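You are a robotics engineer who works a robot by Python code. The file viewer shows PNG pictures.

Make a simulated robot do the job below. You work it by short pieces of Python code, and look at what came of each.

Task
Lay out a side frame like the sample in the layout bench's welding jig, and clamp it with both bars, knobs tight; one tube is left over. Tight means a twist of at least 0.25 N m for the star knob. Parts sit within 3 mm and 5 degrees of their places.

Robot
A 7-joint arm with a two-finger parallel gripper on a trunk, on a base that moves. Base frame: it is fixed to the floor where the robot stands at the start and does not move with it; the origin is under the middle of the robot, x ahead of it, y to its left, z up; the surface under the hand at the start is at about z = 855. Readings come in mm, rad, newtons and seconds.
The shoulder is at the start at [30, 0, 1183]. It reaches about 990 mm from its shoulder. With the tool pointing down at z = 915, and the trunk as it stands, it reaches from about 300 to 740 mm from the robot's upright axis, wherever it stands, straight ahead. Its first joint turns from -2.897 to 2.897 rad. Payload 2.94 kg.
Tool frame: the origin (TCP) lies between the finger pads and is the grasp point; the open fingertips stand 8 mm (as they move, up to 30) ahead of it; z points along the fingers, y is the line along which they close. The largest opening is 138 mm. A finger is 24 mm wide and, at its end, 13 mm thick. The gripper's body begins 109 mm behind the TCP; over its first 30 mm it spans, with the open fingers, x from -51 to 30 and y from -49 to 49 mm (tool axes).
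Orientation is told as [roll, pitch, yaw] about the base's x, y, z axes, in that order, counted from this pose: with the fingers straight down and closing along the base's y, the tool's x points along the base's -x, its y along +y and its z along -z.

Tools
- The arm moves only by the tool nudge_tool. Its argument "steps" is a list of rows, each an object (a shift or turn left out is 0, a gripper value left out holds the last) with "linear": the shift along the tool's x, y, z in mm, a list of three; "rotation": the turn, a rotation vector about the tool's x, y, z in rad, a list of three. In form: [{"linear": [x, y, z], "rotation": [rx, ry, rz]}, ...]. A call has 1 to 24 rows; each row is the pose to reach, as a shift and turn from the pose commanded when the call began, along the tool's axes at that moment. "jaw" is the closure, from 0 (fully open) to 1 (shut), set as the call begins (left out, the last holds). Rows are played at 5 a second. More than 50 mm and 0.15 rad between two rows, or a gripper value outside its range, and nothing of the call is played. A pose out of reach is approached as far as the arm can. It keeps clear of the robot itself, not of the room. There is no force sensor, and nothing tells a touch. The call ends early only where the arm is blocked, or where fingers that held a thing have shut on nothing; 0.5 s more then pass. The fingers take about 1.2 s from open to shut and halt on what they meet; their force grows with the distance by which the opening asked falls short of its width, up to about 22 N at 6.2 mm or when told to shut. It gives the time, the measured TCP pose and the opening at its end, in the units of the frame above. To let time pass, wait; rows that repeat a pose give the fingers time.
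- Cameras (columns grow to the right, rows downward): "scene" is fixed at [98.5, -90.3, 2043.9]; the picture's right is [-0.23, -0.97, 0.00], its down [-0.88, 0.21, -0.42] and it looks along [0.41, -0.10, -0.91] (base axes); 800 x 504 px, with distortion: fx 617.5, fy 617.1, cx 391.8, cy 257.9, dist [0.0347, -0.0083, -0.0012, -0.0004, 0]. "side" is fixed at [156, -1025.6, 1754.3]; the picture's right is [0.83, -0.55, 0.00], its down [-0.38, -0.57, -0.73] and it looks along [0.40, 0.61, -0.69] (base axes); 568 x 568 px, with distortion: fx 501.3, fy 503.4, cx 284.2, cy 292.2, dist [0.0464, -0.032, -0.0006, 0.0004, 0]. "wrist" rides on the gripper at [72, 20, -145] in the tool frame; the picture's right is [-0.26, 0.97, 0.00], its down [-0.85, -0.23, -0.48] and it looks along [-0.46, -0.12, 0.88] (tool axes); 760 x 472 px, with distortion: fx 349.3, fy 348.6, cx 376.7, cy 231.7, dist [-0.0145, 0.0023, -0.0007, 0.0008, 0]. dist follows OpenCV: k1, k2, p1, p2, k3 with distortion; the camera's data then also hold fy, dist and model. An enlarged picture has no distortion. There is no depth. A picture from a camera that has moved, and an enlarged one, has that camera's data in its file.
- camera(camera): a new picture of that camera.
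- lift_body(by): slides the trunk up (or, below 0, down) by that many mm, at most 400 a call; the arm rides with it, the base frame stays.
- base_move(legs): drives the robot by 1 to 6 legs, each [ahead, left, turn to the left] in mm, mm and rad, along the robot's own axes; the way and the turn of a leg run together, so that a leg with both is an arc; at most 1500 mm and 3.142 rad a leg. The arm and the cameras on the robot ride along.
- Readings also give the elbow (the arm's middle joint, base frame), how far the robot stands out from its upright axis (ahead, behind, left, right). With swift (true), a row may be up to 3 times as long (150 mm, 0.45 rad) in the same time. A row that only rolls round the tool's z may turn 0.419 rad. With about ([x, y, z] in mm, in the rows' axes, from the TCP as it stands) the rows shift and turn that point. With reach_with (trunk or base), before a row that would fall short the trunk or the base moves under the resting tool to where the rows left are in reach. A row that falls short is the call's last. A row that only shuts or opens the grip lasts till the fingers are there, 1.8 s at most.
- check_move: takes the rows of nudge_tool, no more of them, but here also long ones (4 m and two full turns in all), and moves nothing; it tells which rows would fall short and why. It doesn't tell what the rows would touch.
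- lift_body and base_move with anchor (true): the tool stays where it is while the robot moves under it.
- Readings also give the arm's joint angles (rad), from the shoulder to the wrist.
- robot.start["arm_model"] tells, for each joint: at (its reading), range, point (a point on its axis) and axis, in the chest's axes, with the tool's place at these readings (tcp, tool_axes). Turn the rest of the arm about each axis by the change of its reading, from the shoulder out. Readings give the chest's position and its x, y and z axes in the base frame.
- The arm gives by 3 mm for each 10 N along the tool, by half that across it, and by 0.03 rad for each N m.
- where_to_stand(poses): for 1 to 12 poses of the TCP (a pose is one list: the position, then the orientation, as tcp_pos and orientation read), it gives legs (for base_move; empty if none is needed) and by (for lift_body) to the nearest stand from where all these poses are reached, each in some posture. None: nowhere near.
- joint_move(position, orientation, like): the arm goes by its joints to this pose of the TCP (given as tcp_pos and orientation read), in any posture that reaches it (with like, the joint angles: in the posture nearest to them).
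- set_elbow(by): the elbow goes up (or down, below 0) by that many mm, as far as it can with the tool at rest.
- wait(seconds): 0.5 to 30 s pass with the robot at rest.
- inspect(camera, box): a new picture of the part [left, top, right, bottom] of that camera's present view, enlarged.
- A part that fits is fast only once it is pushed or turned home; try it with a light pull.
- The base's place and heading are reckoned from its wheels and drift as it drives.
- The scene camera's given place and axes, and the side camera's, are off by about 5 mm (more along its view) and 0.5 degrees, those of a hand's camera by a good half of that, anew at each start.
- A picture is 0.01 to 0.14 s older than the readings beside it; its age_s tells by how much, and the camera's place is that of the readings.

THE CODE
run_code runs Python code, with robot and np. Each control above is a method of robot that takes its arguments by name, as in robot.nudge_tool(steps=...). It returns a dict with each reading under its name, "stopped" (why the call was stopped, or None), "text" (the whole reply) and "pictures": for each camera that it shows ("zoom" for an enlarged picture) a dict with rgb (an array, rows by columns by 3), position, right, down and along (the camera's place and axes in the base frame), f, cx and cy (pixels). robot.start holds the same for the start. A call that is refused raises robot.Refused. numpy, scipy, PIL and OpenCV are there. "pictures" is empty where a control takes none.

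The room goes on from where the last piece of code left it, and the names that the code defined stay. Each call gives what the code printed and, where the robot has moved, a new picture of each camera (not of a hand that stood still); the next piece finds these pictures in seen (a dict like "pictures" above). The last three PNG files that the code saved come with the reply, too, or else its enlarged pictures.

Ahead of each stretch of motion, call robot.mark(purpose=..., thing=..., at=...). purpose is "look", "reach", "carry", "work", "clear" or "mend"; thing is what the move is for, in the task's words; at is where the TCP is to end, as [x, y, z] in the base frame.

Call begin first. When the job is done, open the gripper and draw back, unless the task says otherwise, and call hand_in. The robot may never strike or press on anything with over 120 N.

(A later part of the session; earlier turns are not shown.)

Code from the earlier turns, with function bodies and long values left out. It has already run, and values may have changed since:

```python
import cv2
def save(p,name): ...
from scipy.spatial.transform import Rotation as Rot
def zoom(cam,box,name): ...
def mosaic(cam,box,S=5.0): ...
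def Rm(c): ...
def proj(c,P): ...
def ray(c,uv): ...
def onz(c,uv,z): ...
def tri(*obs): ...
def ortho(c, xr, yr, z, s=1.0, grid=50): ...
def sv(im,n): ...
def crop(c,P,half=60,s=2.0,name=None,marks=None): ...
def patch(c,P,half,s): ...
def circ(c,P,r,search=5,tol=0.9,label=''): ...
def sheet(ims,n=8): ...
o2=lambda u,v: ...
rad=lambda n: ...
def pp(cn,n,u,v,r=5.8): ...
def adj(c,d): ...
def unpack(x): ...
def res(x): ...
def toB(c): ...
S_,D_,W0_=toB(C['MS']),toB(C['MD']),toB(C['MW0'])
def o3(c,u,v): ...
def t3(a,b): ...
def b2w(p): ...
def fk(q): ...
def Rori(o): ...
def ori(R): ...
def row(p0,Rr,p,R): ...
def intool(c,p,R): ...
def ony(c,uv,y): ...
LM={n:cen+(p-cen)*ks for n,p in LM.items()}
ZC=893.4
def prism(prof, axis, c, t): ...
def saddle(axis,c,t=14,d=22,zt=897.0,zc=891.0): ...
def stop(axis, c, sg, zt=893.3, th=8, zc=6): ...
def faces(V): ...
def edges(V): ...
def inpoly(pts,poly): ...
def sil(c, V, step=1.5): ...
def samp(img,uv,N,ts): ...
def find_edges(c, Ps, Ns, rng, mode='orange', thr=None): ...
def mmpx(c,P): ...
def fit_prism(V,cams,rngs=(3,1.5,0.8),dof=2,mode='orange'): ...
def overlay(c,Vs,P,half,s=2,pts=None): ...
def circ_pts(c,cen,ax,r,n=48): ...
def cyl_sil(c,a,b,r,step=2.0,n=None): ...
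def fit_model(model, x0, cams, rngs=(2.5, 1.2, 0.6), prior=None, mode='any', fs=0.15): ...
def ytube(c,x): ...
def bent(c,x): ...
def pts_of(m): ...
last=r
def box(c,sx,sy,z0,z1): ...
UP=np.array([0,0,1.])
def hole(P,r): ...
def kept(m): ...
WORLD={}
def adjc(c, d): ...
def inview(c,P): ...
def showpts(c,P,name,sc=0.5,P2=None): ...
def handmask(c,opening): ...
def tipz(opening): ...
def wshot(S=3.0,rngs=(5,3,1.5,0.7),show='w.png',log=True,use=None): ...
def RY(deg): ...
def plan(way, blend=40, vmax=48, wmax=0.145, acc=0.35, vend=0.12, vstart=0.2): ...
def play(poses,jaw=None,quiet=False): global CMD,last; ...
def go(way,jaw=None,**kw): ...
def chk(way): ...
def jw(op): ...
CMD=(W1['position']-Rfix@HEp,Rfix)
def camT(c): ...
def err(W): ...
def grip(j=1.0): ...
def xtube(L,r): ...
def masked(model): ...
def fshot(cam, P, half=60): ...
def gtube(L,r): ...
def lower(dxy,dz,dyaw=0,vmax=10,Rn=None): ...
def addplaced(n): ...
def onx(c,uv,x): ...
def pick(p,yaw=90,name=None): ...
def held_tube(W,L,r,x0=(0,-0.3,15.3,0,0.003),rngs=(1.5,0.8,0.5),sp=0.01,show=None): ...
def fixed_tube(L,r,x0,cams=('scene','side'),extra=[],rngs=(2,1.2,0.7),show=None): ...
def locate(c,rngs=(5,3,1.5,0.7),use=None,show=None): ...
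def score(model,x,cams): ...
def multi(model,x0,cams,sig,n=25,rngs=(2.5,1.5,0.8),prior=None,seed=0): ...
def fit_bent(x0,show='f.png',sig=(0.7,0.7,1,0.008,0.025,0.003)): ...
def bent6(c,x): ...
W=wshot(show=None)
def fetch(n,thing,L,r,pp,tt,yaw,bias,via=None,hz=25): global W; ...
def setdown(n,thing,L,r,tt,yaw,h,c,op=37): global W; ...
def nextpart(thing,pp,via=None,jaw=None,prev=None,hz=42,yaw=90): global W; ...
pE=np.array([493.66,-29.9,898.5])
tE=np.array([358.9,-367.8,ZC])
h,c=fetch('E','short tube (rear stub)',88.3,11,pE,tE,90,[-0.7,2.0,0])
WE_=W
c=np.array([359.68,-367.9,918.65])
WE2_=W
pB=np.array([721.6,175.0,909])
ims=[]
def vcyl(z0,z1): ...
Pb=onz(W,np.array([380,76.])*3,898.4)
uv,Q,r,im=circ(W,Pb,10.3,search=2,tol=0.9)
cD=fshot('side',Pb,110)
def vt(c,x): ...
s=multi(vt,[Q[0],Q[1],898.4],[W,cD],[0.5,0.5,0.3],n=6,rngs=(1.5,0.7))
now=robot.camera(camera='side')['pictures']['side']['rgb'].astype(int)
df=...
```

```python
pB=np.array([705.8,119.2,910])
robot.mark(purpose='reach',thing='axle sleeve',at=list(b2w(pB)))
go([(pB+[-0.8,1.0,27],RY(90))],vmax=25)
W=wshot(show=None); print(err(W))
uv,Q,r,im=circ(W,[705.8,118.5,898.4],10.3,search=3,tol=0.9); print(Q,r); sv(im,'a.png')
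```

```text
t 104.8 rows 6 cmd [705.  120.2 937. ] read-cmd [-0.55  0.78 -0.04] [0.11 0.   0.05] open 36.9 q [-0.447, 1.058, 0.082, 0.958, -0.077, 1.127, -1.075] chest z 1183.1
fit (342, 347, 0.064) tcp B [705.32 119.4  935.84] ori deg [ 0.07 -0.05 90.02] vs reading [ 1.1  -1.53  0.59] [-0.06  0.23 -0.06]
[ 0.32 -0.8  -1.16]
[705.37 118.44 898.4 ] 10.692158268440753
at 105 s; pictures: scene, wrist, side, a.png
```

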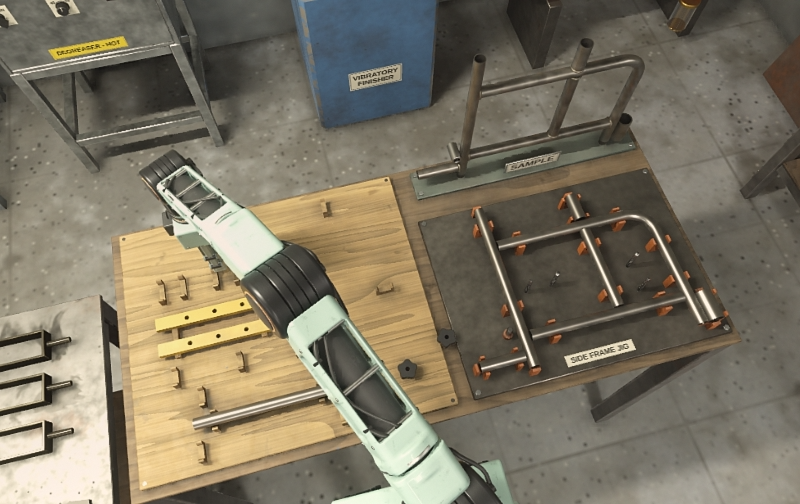

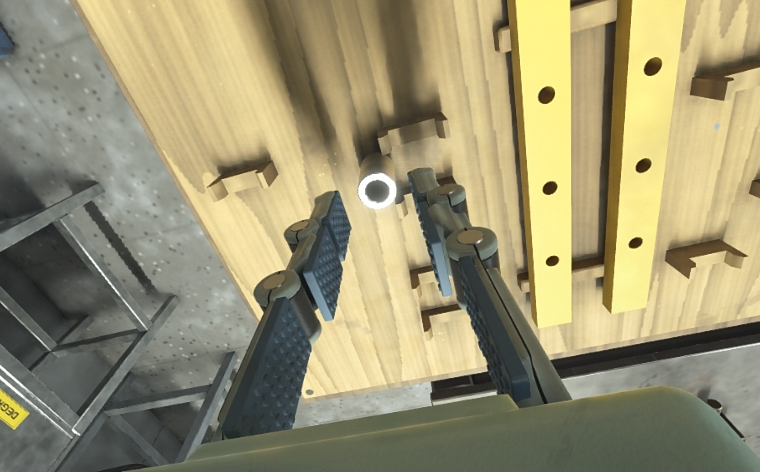

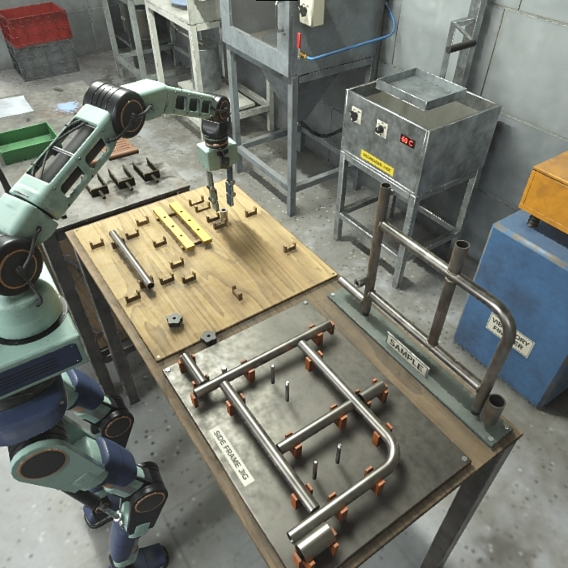

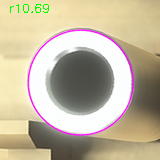

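```python
pick(pB+[-0.3,0,0],90); assert 20<last['opening']<23
W=wshot(show=None); h0=W['R'].T@(np.array([705.6,118.5,898.4])-W['p']); print('top centre in hand',h0)
def sleeve(c,x,sg=1):
    # x: top centre, two slopes; sg=+1 tool frame (z down), -1 bench frame
    u=np.array([x[3],x[4],sg]); u=u/np.linalg.norm(u)
    P,N,K,G=cyl_sil(c,x[:3]+0.3*u,x[:3]+39.7*u,10.95,n=40); return P,N,K&inview(c,P)
tB=np.array([413.85,-402.1,913.4])
hv=tB-RY(90)@np.r_[h0[0],-0.3,h0[2]]+[-1.3,1.8,0]; p=CMD[0]
robot.mark(purpose='carry',thing='axle sleeve',at=list(b2w(hv)))
go([(p+[0,0,85],RY(90)),(hv+[0,0,85],RY(90)),(hv+[0,0,34],RY(90))],blend=[(45,70),(80,35)],vmax=49.5)
W=wshot(show=None); ct=camT(W)
s=multi(sleeve,[h0[0],-0.3,h0[2],0,0],[ct],[.3,.2,.3,.005,.005],n=5,rngs=(1,0.5),prior=[1,1,0.5,.02,.02]); hB=s[1]; print(s)
top=W['p']+W['R']@hB[:3]; bot=top+W['R']@np.r_[hB[3:],1]*40; print('top',top,'bottom',bot)
cD=fshot('side',bot,50); s2=fit_model(lambda c,x:sleeve(c,x,-1),np.r_[top,0,0],[cD,W],rngs=(1,0.5),prior=[1,1,1,.02,.02]); print(s2, s2[0][:3]+40*np.r_[s2[0][3:],-1])
sv(sheet([showpts(W,W['pts'],None,0.35,P2=pts_of(sleeve(W,s2[0],-1))),showpts(cD,np.vstack([pts_of(sleeve(cD,s2[0],-1)),circ_pts(cD,np.r_[tB[:2],873.4],UP,9.5)[0]]),None,0.87)],2),'a.png')
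```

```text
t 105.9 rows 4 cmd [705.28 119.76 910.81] read-cmd [1.56 0.88 1.25] [-0.    0.11  0.06] open 36.9 q [-0.447, 1.1, 0.082, 0.953, -0.082, 1.093, -1.073] chest z 1183.1
t 106.7 rows 1 cmd [705.28 119.76 910.81] read-cmd [1.57 0.98 1.35] [-0.    0.11  0.06] open 22.1 q [-0.447, 1.1, 0.082, 0.955, -0.082, 1.093, -1.073] chest z 1183.1
fit (355, 362, 0.052) tcp B [706.22 119.07 910.41] ori deg [ 0.1   0.03 89.98] vs reading [ 0.54 -1.    0.27] [-0.    0.13 -0.1 ]
top centre in hand [ 0.56  0.6  12.01]
t 110.5 rows 17 cmd [ 412.25 -399.74  959.41] read-cmd [0.18 1.21 1.85] [-0.    0.11  0.05] open 22.1 q [0.517, 0.356, -0.122, 2.21, 0.075, 0.581, -2.286] chest z 1183.3
fit (672, 824, 0.141) tcp B [ 413.93 -402.57  960.69] ori deg [ 0.04  0.09 90.01] vs reading [ 1.37 -1.21  0.72] [-0.09  0.07 -0.05]
(np.float64(44.954639882833874), array([ 0.63, -0.47, 12.43, -0.01,  0.01]), 0.008, 51)
top [ 414.4  -403.22  948.26] bottom [ 413.9  -402.8   908.26]
(array([ 413.87, -403.46,  948.96,   -0.  ,    0.01]), 0.088, 140) [ 413.72 -402.98  908.96]
at 110 s; pictures: scene, wrist, side, a.png
```

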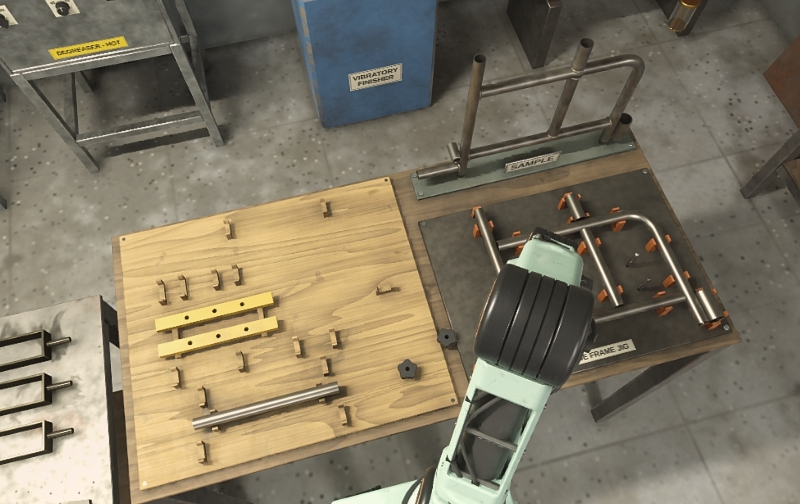

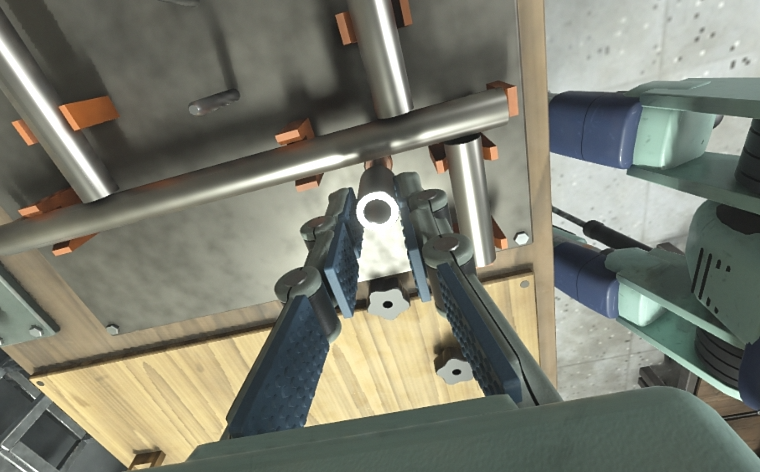

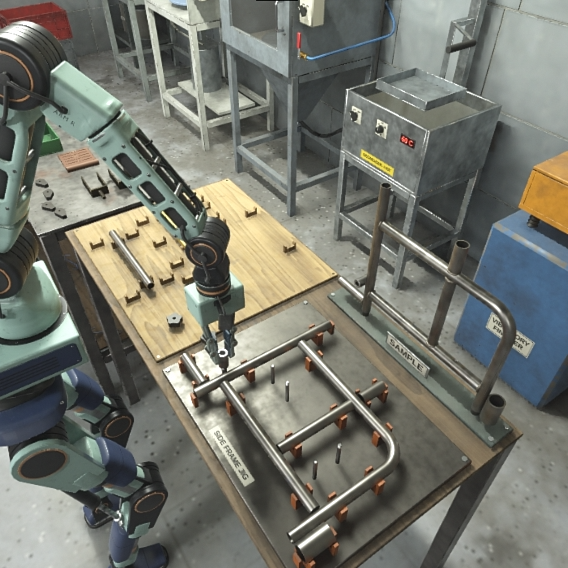

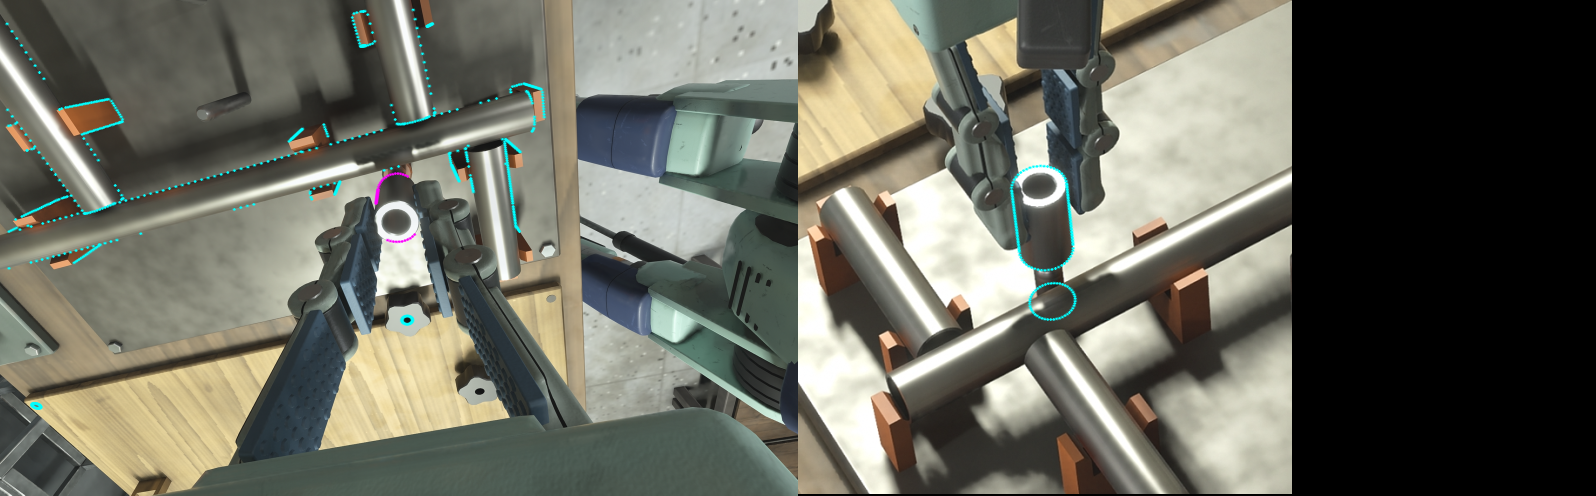

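```python
ims=[overlay(cc,[],[414,-402,873],60,3,pts=circ_pts(cc,np.r_[tB[:2],873.4],UP,9.3,30)[0]) for cc in(S_,D_)]
lower((-0.3,0.5),-34.6,vmax=8)
W=wshot(show=None); ct=camT(W)
s=fit_model(sleeve,hB,[ct],rngs=(1.5,1,0.5),prior=[1,1,1,.02,.02]); print(s); top=W['p']+W['R']@s[0][:3]; print('top',top)
cD=fshot('side',top,50); s2=fit_model(lambda c,x:sleeve(c,x,-1),np.r_[top,0,0],[cD,W],rngs=(1,0.5),prior=[1,1,1,.02,.02]); print(s2)
sv(sheet(ims+[showpts(cD,pts_of(sleeve(cD,s2[0],-1)),None,0.63)],3),'a.png')
```

```text
t 112.0 rows 7 cmd [ 411.95 -399.24  924.81] read-cmd [-0.42  0.43  1.05] [-0.06 -0.    0.05] open 22.1 q [0.532, 0.44, -0.101, 2.225, 0.089, 0.48, -2.297] chest z 1183.4
fit (490, 623, 0.135) tcp B [ 413.41 -401.06  925.73] ori deg [-0.01  0.19 90.06] vs reading [ 1.17 -0.39 -0.27] [-0.05  0.05 -0.1 ]
(array([ 0.47, -0.38, 12.82, -0.05, -0.02]), 0.024, 40)
top [ 413.79 -401.57  912.92]
(array([ 413.09, -402.57,  915.14,    0.01,    0.02]), 0.095, 95)
at 112 s; pictures: scene, wrist, side, a.png
```

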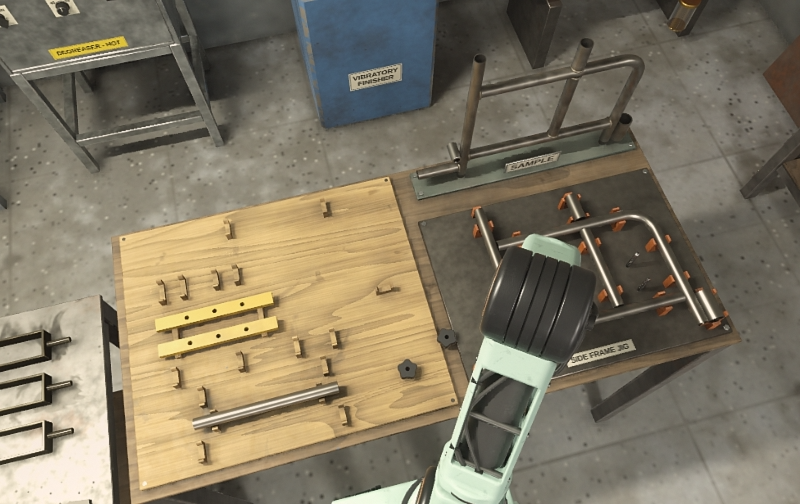

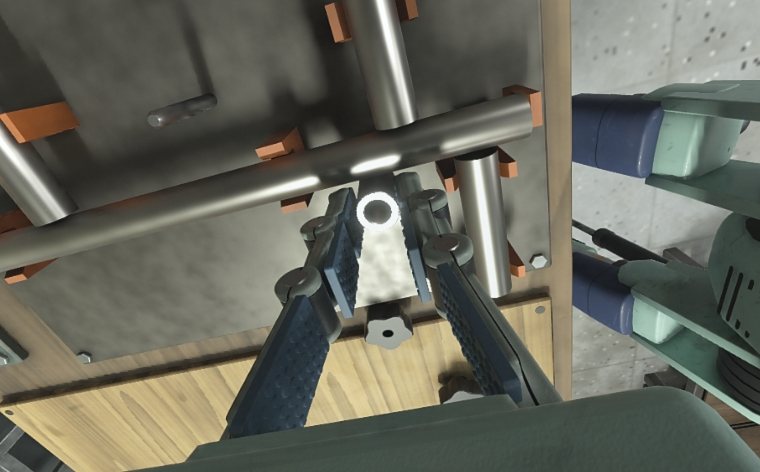

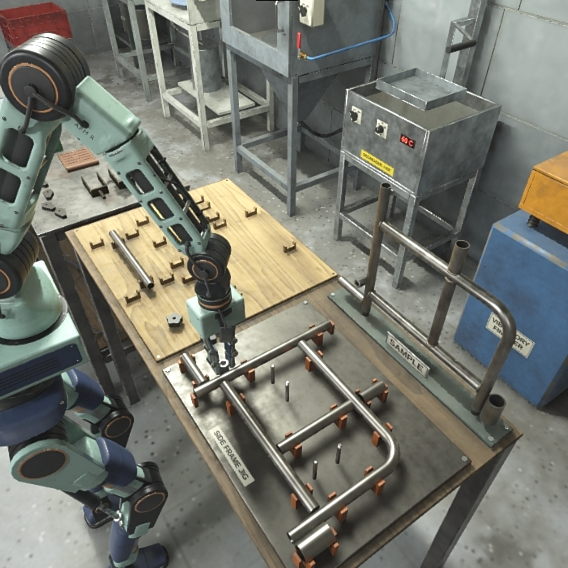

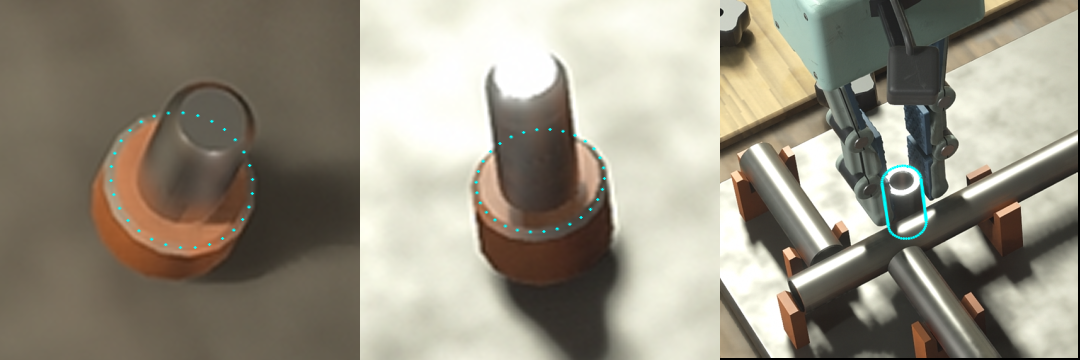

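```python
robot.mark(purpose='clear',thing='axle sleeve',at=list(b2w(CMD[0]+[0,0,60]))); grip(jw(40))
pb1=np.array([551.8,150.05,893])
robot.mark(purpose='reach',thing='first clamp bar',at=list(b2w(pb1))); p=CMD[0]
go([(p+[0,0,70],CMD[1]),(pb1+[0,0,90],RY(90)),(pb1+[-0.8,1.1,38],RY(90))],blend=[(35,80),(80,35)],vmax=49.5)
W=wshot(show=None); print(err(W))
ims=[]
for n in('h4','h5','h6'):
    uv,Q,r,im=circ(W,LM[n],4.4,search=2.5); print(n,Q,r); ims.append(im)
cs=[fshot(k,tB-[0,0,15],50) for k in('scene','side')]; s2=multi(lambda c,x:sleeve(c,x,-1),np.r_[tB,0,0],cs,[.4,.4,.6,.003,.003],n=6,rngs=(1,0.5),prior=[1,1,1,.005,.005]); print(s2)
sv(sheet([showpts(c,pts_of(sleeve(c,s2[1],-1))[::2],None,0.7) for c in cs],2),'a.png')
```

```text
t 112.8 rows 1 cmd [ 411.95 -399.24  924.81] read-cmd [0.89 1.21 1.85] [-0.06 -0.    0.05] open 40.0 q [0.531, 0.442, -0.099, 2.227, 0.091, 0.476, -2.297] chest z 1183.3
t 116.5 rows 17 cmd [551.   151.15 931.  ] read-cmd [ 1.3   1.24 -0.64] [-0.11  0.   -0.07] open 40.0 q [-0.574, 0.754, 0.124, 1.585, -0.119, 0.812, -0.848] chest z 1183.0
fit (432, 452, 0.073) tcp B [552.1  149.86 931.04] ori deg [ 0.04  0.33 90.03] vs reading [ 0.33 -0.75  0.65] [-0.16  0.17  0.02]
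[ 1.1  -1.29  0.04]
h4 [551.69 205.02 882.79] 4.472107420289092
h5 [551.7  150.05 882.79] 4.500444120789332
h6 [551.68  95.02 882.79] 4.5167111490593985
(np.float64(194.1463784008738), array([ 413.55, -401.53,  913.74,    0.  ,    0.  ]), 0.075, 189)
at 117 s; pictures: scene, wrist, side, a.png
```

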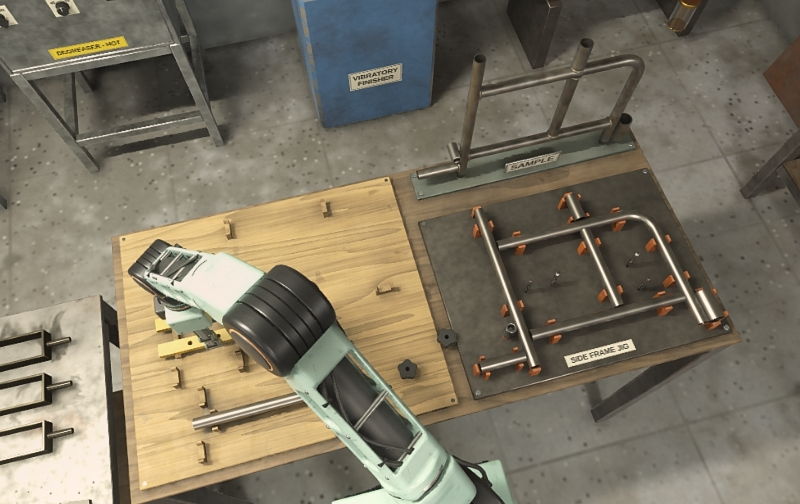

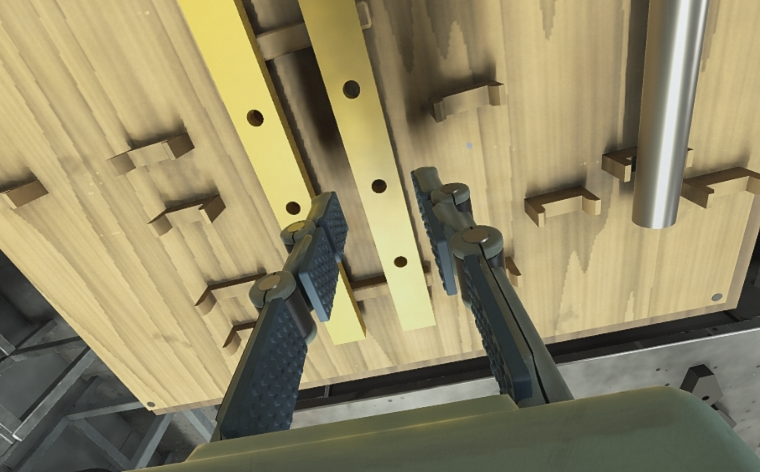

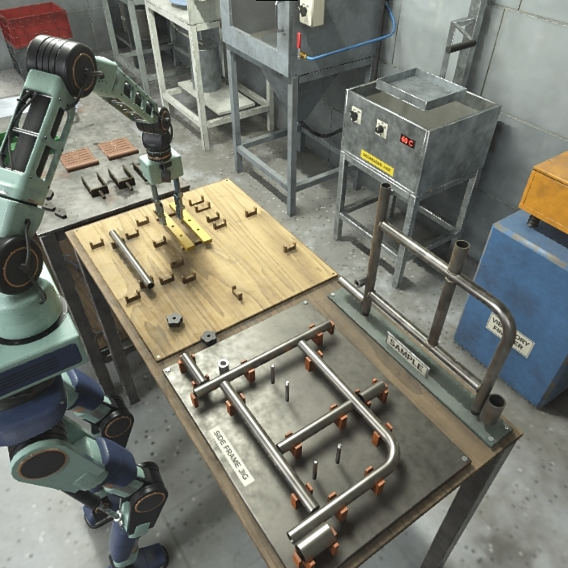

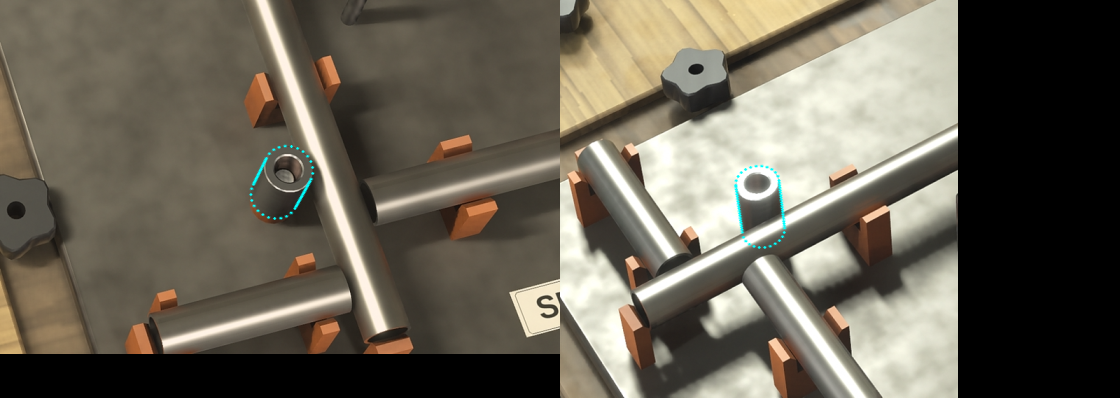

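```python
def barm(c,x):
    # x: centre of the top face, roll about its length, tilt, yaw (bench frame)
    R=Rot.from_euler('xyz',x[3:6]).as_matrix(); o=x[:3]; Ps=[];Ns=[];Ks=[]
    cl=R.T@(c['position']-o)
    def seg(a,b,n,vis=True):
        t=(np.arange(n)+0.5)/n; a=o+R@np.array(a,float); b=o+R@np.array(b,float); P=a+t[:,None]*(b-a)
        T=proj(c,P+0.0001*(b-a))-proj(c,P); T/=np.linalg.norm(T,axis=1)[:,None]; Ps.append(P);Ns.append(np.stack([T[:,1],-T[:,0]],1));Ks.append(np.full(n,vis))
    for sg in(-1,1):
        seg([-115,sg*12.5,0],[115,sg*12.5,0],50); seg([sg*115,-12.5,0],[sg*115,12.5,0],12)
        seg([-115,sg*12.5,-12],[115,sg*12.5,-12],50,cl[1]*sg>40); seg([sg*115,-12.5,-12],[sg*115,12.5,-12],12,cl[0]*sg>150)
    for s_ in(-55,0,55):
        P,N,_=circ_pts(c,o+R@[s_,0,0],R[:,2],4.48,36); Ps.append(P);Ns.append(N);Ks.append(np.ones(36,bool))
    P=np.vstack(Ps); return P,np.vstack(Ns),np.concatenate(Ks)&inview(c,P)
def fit_bar(x0,show='a.png'):
    pr=[3,3,1,.01,.03,.03]
    x,e,n=fit_model(barm,x0,[W],rngs=(2.5,1.2,0.6),prior=pr); print('wrist',x[:3],np.degrees(x[3:]),e,n,'in hand',W['R'].T@(x[:3]-W['p']))
    cs=[fshot(k,x[:3],125) for k in('scene','side')]
    y,e,n=fit_model(barm,x,cs,rngs=(1.5,0.7),prior=[1,1,1,.005,.005,.005]); print('fixed',y[:3],np.degrees(y[3:]),e,n)
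    z,e,n=fit_model(barm,x,cs+[W],rngs=(1.2,0.6),prior=pr); print('all  ',z[:3],np.degrees(z[3:]),e,n)
    if show: sv(sheet([showpts(c,pts_of(barm(c,z)),None,s) for c,s in zip(cs+[W],(0.6,0.85,0.21))],3),show)
    return z
def fetchbar(n,holes,thing,pp,tt,yaw,bias):
    global W
    pick(pp,90,n); assert 22<last['opening']<26.5
    for k in holes: WORLD.pop(k)
    W=wshot(show=None,log=False)
    x,e,m=fit_model(barm,np.r_[pp[:2],882.8,0,0,np.pi/2],[W],rngs=(2.5,1.2,0.6),prior=[3,3,1,.01,.03,.03]); h=W['R'].T@(x[:3]-W['p']); print('in hand',h,e,m)
    hv=tt-RY(yaw)@h+bias; p=CMD[0]
    robot.mark(purpose='carry',thing=thing,at=list(b2w(hv)))
    go([(p+[0,0,100],RY(90)),(hv+[0,0,85],RY(yaw)),(hv+[0,0,25],RY(yaw))],blend=[(55,70),(70,30)],vmax=46,acc=0.3,vend=0.1)
    W=wshot(show=None); return fit_bar(np.r_[W['p']+W['R']@h,0,0,np.radians(yaw)])
tb1=np.array([493.85,-525.0,916.4])
xb1=fetchbar('bar1',('h4','h5','h6'),'first clamp bar',pb1,tb1,90,[-1.3,2.0,0])
```

```text
t 118.0 rows 5 cmd [551.03 150.95 892.97] read-cmd [-0.94  0.48  1.69] [ 0.    0.   -0.05] open 40.0 q [-0.578, 0.82, 0.119, 1.59, -0.131, 0.74, -0.841] chest z 1183.0
t 118.7 rows 1 cmd [551.03 150.95 892.97] read-cmd [-1.05  0.38  1.79] [ 0.    0.   -0.05] open 24.8 q [-0.576, 0.82, 0.119, 1.59, -0.131, 0.74, -0.841] chest z 1183.0
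fit (172, 177, 0.055) tcp B [551.83 149.09 893.59] ori deg [ 0.02  0.18 90.07] vs reading [ 0.1  -1.15  1.13] [-0.08  0.1  -0.02]
in hand [-0.95 -0.34 10.69] 0.028 163
t 123.3 rows 21 cmd [ 492.21 -523.95  952.09] read-cmd [ 0.56  1.72 -0.13] [ 0.    0.   -0.07] open 24.8 q [0.674, 0.648, -0.063, 1.71, 0.052, 0.784, -2.354] chest z 1183.6
fit (684, 805, 0.086) tcp B [ 493.67 -524.51  951.67] ori deg [-0.04  0.14 90.02] vs reading [ 0.33 -0.88 -0.05] [-0.1  -0.02 -0.15]
wrist [ 494.04 -523.52  940.74] [-0.94 -0.42 90.06] 0.04 163 in hand [-1.01 -0.36 10.93]
fixed [ 494.53 -522.42  939.43] [-0.31 -0.74 90.34] 0.109 321
all   [ 493.97 -523.49  940.82] [-0.22 -0.16 90.06] 0.071 438
at 123 s; pictures: scene, wrist, side, a.png
```

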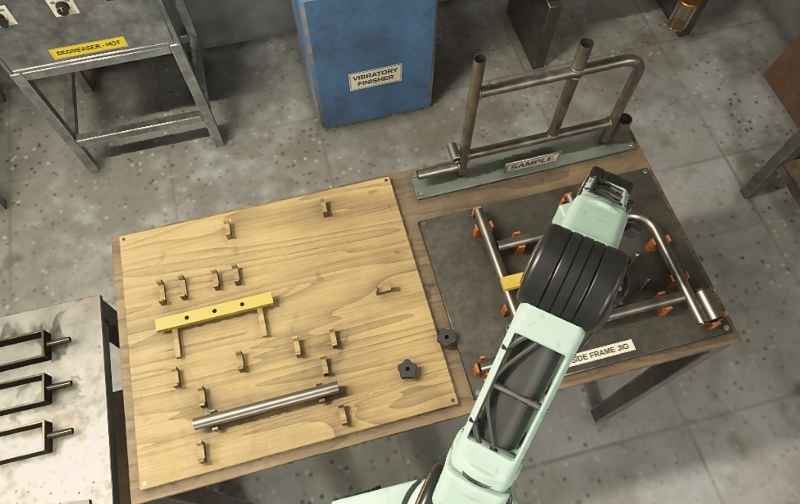

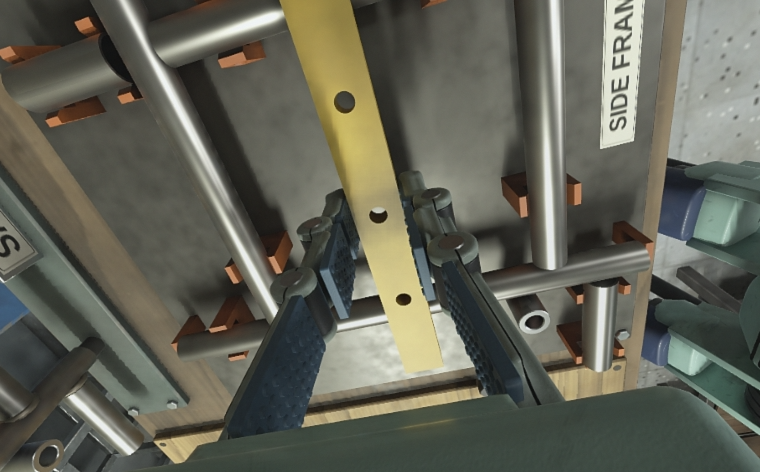

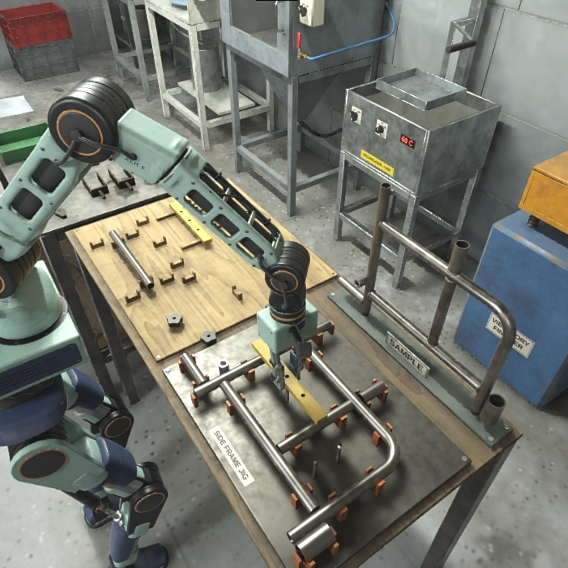

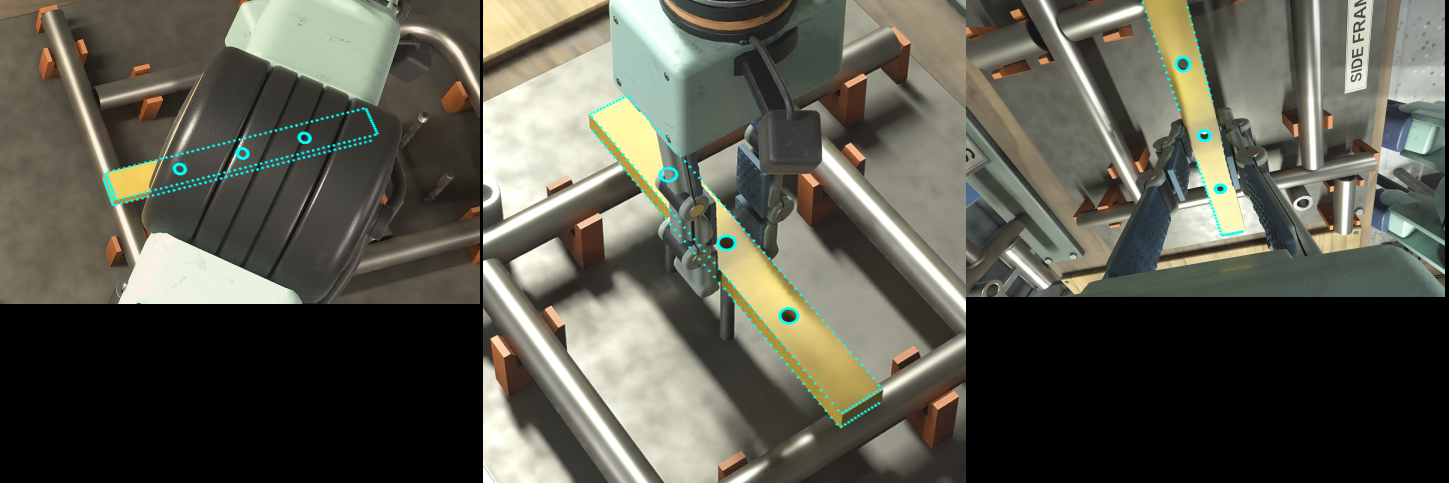

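```python
def barset(xb,tt,yaw):
    global W
    d=tt-xb[:3]; h=W['R'].T@(xb[:3]-W['p'])
    if np.hypot(*d[:2])>0.6:
        Rn=Rot.from_euler('z',0.7*(np.radians(yaw)-xb[5])).as_matrix()@CMD[1]
        go([(CMD[0]+[d[0],d[1],d[2]+20.3],Rn)],vmax=8,vstart=0.4,vend=0.3)
        W=wshot(show=None); xb=fit_bar(np.r_[W['p']+W['R']@h,0,0,np.radians(yaw)]); d=tt-xb[:3]; print('left',d)
        assert np.hypot(*d[:2])<1.1
    p=CMD[0]; play([(p+[d[0]*0.7,d[1]*0.7,z],CMD[1]) for z in d[2]*np.array([0.06,0.2,0.38,0.6,0.85,1.0])])
    W=wshot(show=None); return fit_bar(np.r_[W['p']+W['R']@h,0,0,np.radians(yaw)])
xb1=barset(xb1,tb1,90)
```

```text
t 124.0 rows 2 cmd [ 492.09 -525.46  947.97] read-cmd [-0.06  1.05 -0.71] [ 0.    0.   -0.03] open 24.8 q [0.677, 0.658, -0.061, 1.707, 0.052, 0.777, -2.358] chest z 1183.6
fit (644, 780, 0.087) tcp B [ 493.55 -526.16  947.34] ori deg [-0.03  0.12 90.04] vs reading [ 0.19 -1.28 -0.34] [-0.03  0.04 -0.07]
wrist [ 493.91 -525.18  936.43] [-0.88 -0.44 90.07] 0.041 163 in hand [-1.01 -0.36 10.91]
fixed [ 494.46 -523.96  935.47] [-0.1  -0.82 90.37] 0.106 328
all   [ 493.81 -525.28  937.03] [-0.1   0.11 89.96] 0.066 435
left [  0.04   0.28 -20.63]
t 125.5 rows 6 cmd [ 492.12 -525.26  927.34] read-cmd [0.6  0.24 2.12] [ 0.    0.   -0.03] open 24.8 q [0.679, 0.695, -0.056, 1.709, 0.052, 0.737, -2.356] chest z 1183.6
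fit (542, 672, 0.095) tcp B [ 494.37 -526.11  927.67] ori deg [-0.02  0.12 90.01] vs reading [ 0.97 -0.29 -0.45] [-0.09 -0.02 -0.13]
wrist [ 494.74 -525.11  916.7 ] [-0.97 -0.49 90.06] 0.046 151 in hand [-1.01 -0.36 10.97]
fixed [ 495.13 -524.07  915.57] [-0.05 -0.76 90.3 ] 0.089 304
all   [ 494.63 -525.04  916.85] [-0.15 -0.42 90.13] 0.111 405
at 126 s; pictures: scene, wrist, side, a.png
```

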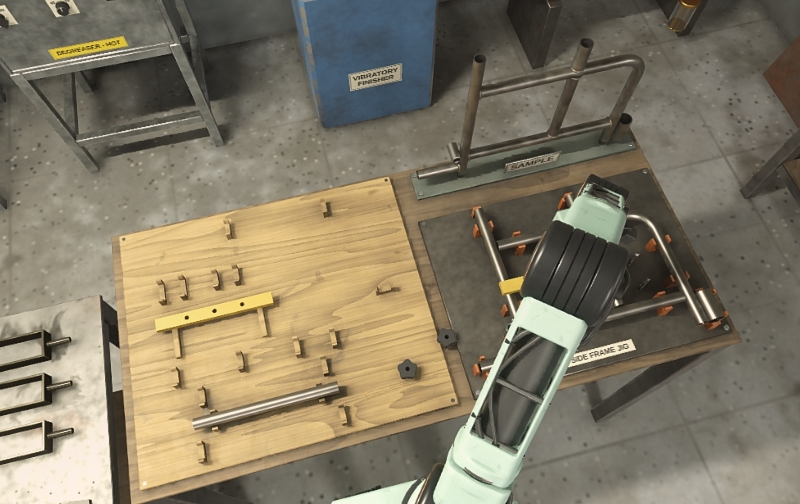

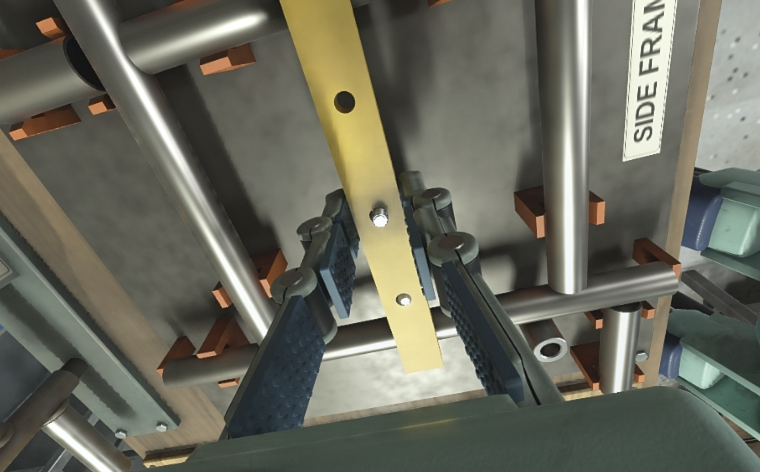

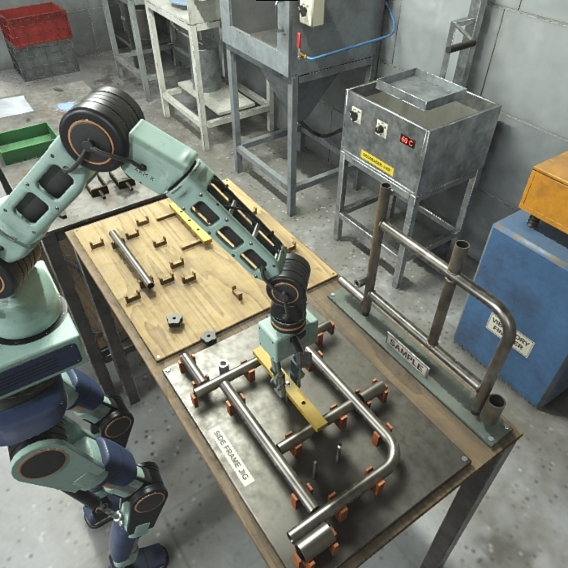

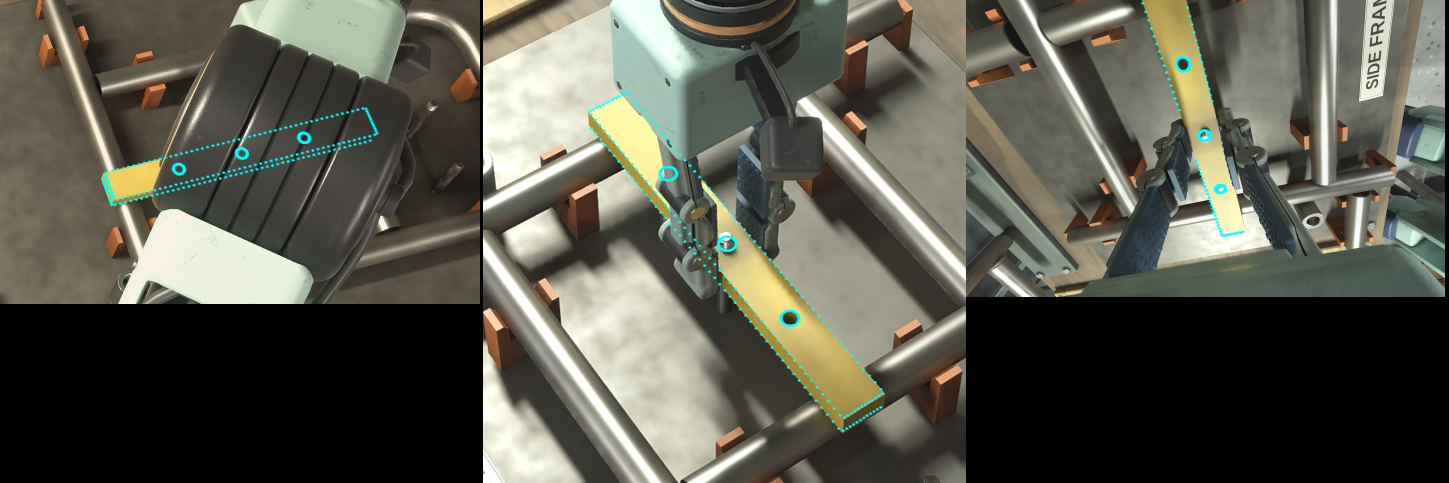

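```python
robot.mark(purpose='clear',thing='first clamp bar',at=list(b2w(CMD[0]+[0,0,60]))); grip(jw(41))
pb2=np.array([605.8,150.05,893])
robot.mark(purpose='reach',thing='second clamp bar',at=list(b2w(pb2))); p=CMD[0]
go([(p+[0,0,75],CMD[1]),(pb2+[0,0,90],RY(90)),(pb2+[-0.9,1.3,38],RY(90))],blend=[(35,80),(80,35)],vmax=49.5)
W=wshot(show=None); print(err(W))
for n in('h1','h2','h3'):
    uv,Q,r,im=circ(W,LM[n],4.4,search=2.5); print(n,Q,r)
cs=[fshot(k,tb1,125) for k in('scene','side')]
xb1,e,n=fit_model(barm,np.r_[494.5,-525,916.5,0,0,np.pi/2],cs,rngs=(1.2,0.6),prior=[1,1,1,.005,.005,.005]); print('bar 1',xb1[:3],np.degrees(xb1[3:]),e,n)
WORLD['Pbar1']=((lambda c:kept(barm(c,xb1))),'any')
zz=fshot('side',[494,-525,920],10)
sv(sheet([showpts(c,pts_of(barm(c,xb1))[::2],None,s) for c,s in zip(cs,(0.7,0.65))]+[crop(zz,[494,-525,919],30,6)],3),'a.png')
```

```text
t 126.3 rows 1 cmd [ 492.12 -525.26  927.34] read-cmd [0.6  0.14 2.02] [ 0.    0.   -0.03] open 40.7 q [0.679, 0.696, -0.056, 1.709, 0.052, 0.737, -2.356] chest z 1183.6
t 130.6 rows 19 cmd [604.9  151.35 931.  ] read-cmd [-2.2   0.41 -0.44] [ 0.    0.   -0.07] open 40.7 q [-0.565, 0.852, 0.07, 1.391, -0.068, 0.902, -0.942] chest z 1183.1
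fit (229, 252, 0.055) tcp B [603.7  149.6  929.65] ori deg [ 0.04  0.16 90.06] vs reading [ 0.83 -1.19  1.54] [-0.02  0.12 -0.01]
[-1.2  -1.75 -1.35]
h1 [605.69 205.03 882.79] 4.477021379208906
h2 [605.73 150.02 882.79] 4.496811452441484
h3 [605.75  95.02 882.77] 4.512247364725265
bar 1 [ 494.62 -525.09  916.34] [-0.1   0.   90.01] 0.103 497
at 131 s; pictures: scene, wrist, side, a.png
```

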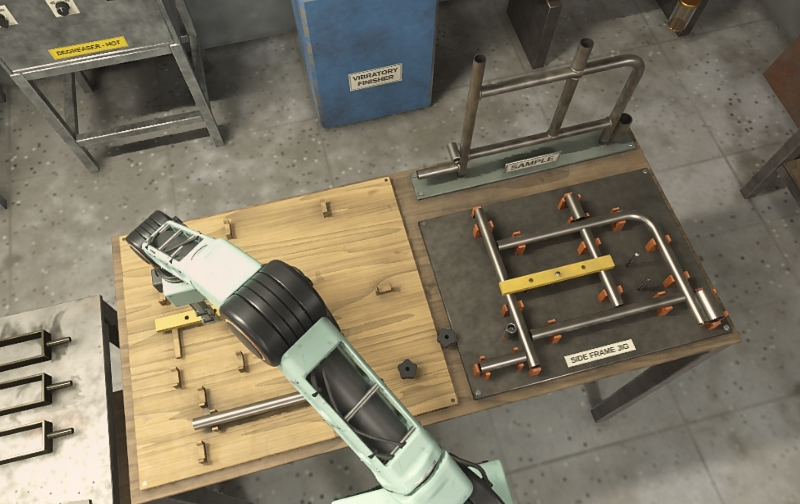

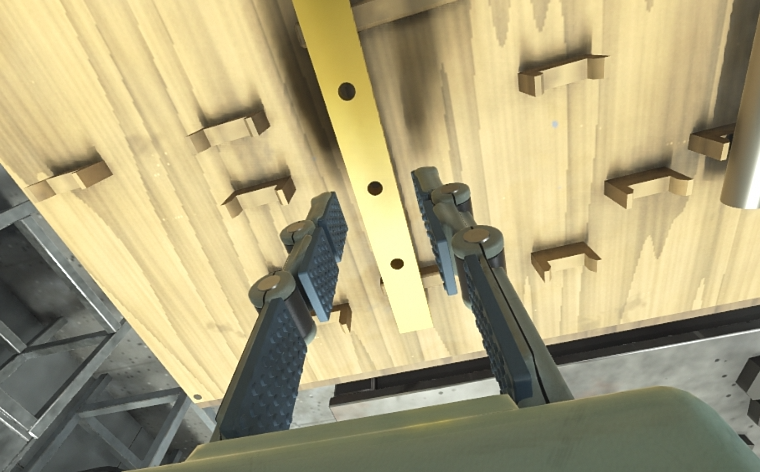

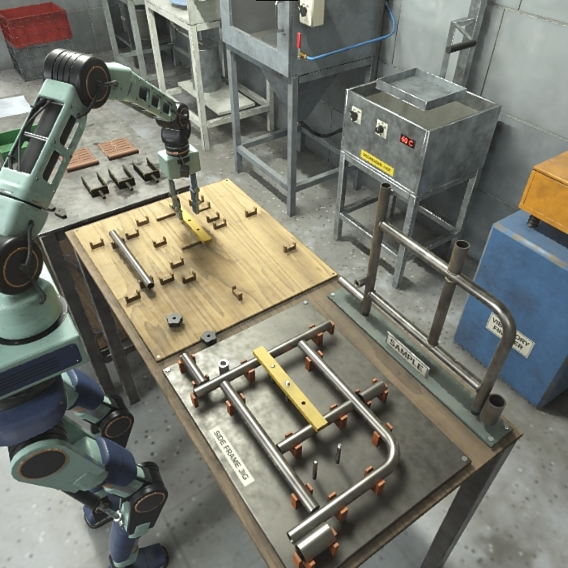

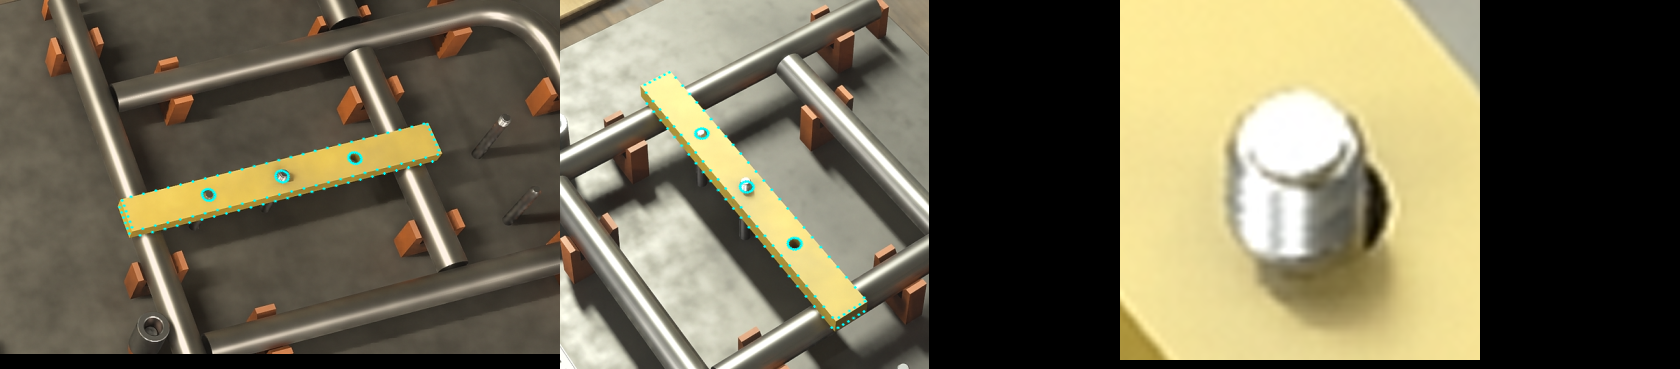

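```python
tb2=np.array([493.85,-693.05,916.4])
xb2=fetchbar('bar2',('h1','h2','h3'),'second clamp bar',pb2,tb2,0,[-1.1,0.8,0])
```

```text
t 131.9 rows 5 cmd [606.64 151.27 893.94] read-cmd [0.17 1.01 0.22] [ 0.    0.   -0.04] open 40.7 q [-0.564, 0.92, 0.07, 1.377, -0.075, 0.85, -0.941] chest z 1183.1
t 132.7 rows 1 cmd [606.64 151.27 893.94] read-cmd [-0.13  1.02  0.22] [ 0.    0.   -0.04] open 24.6 q [-0.564, 0.92, 0.068, 1.377, -0.075, 0.848, -0.941] chest z 1183.1
Traceback (most recent call last):
  File "code48", line 3, in <module>
    xb2=fetchbar('bar2',('h1','h2','h3'),'second clamp bar',pb2,tb2,0,[-1.1,0.8,0])
  File "code45", line 27, in fetchbar
    W=wshot(show=None,log=False)
  File "code18", line 71, in wshot
    c2=locate(c,rngs,show=show,use=use)
  File "code27", line 13, in locate
    P,N,Q=np.vstack(Ps),np.vstack(Ns),np.vstack(Qs); k=np.sqrt(mmpx(c,P)*c['f']/250); fs=max(0.1,rg/6)
          ~~~~~~~~~^^^^
ValueError: need at least one array to concatenate
at 133 s; pictures: scene, wrist, side, 994_zoom.png, 995_zoom.png, 996_zoom.png
```

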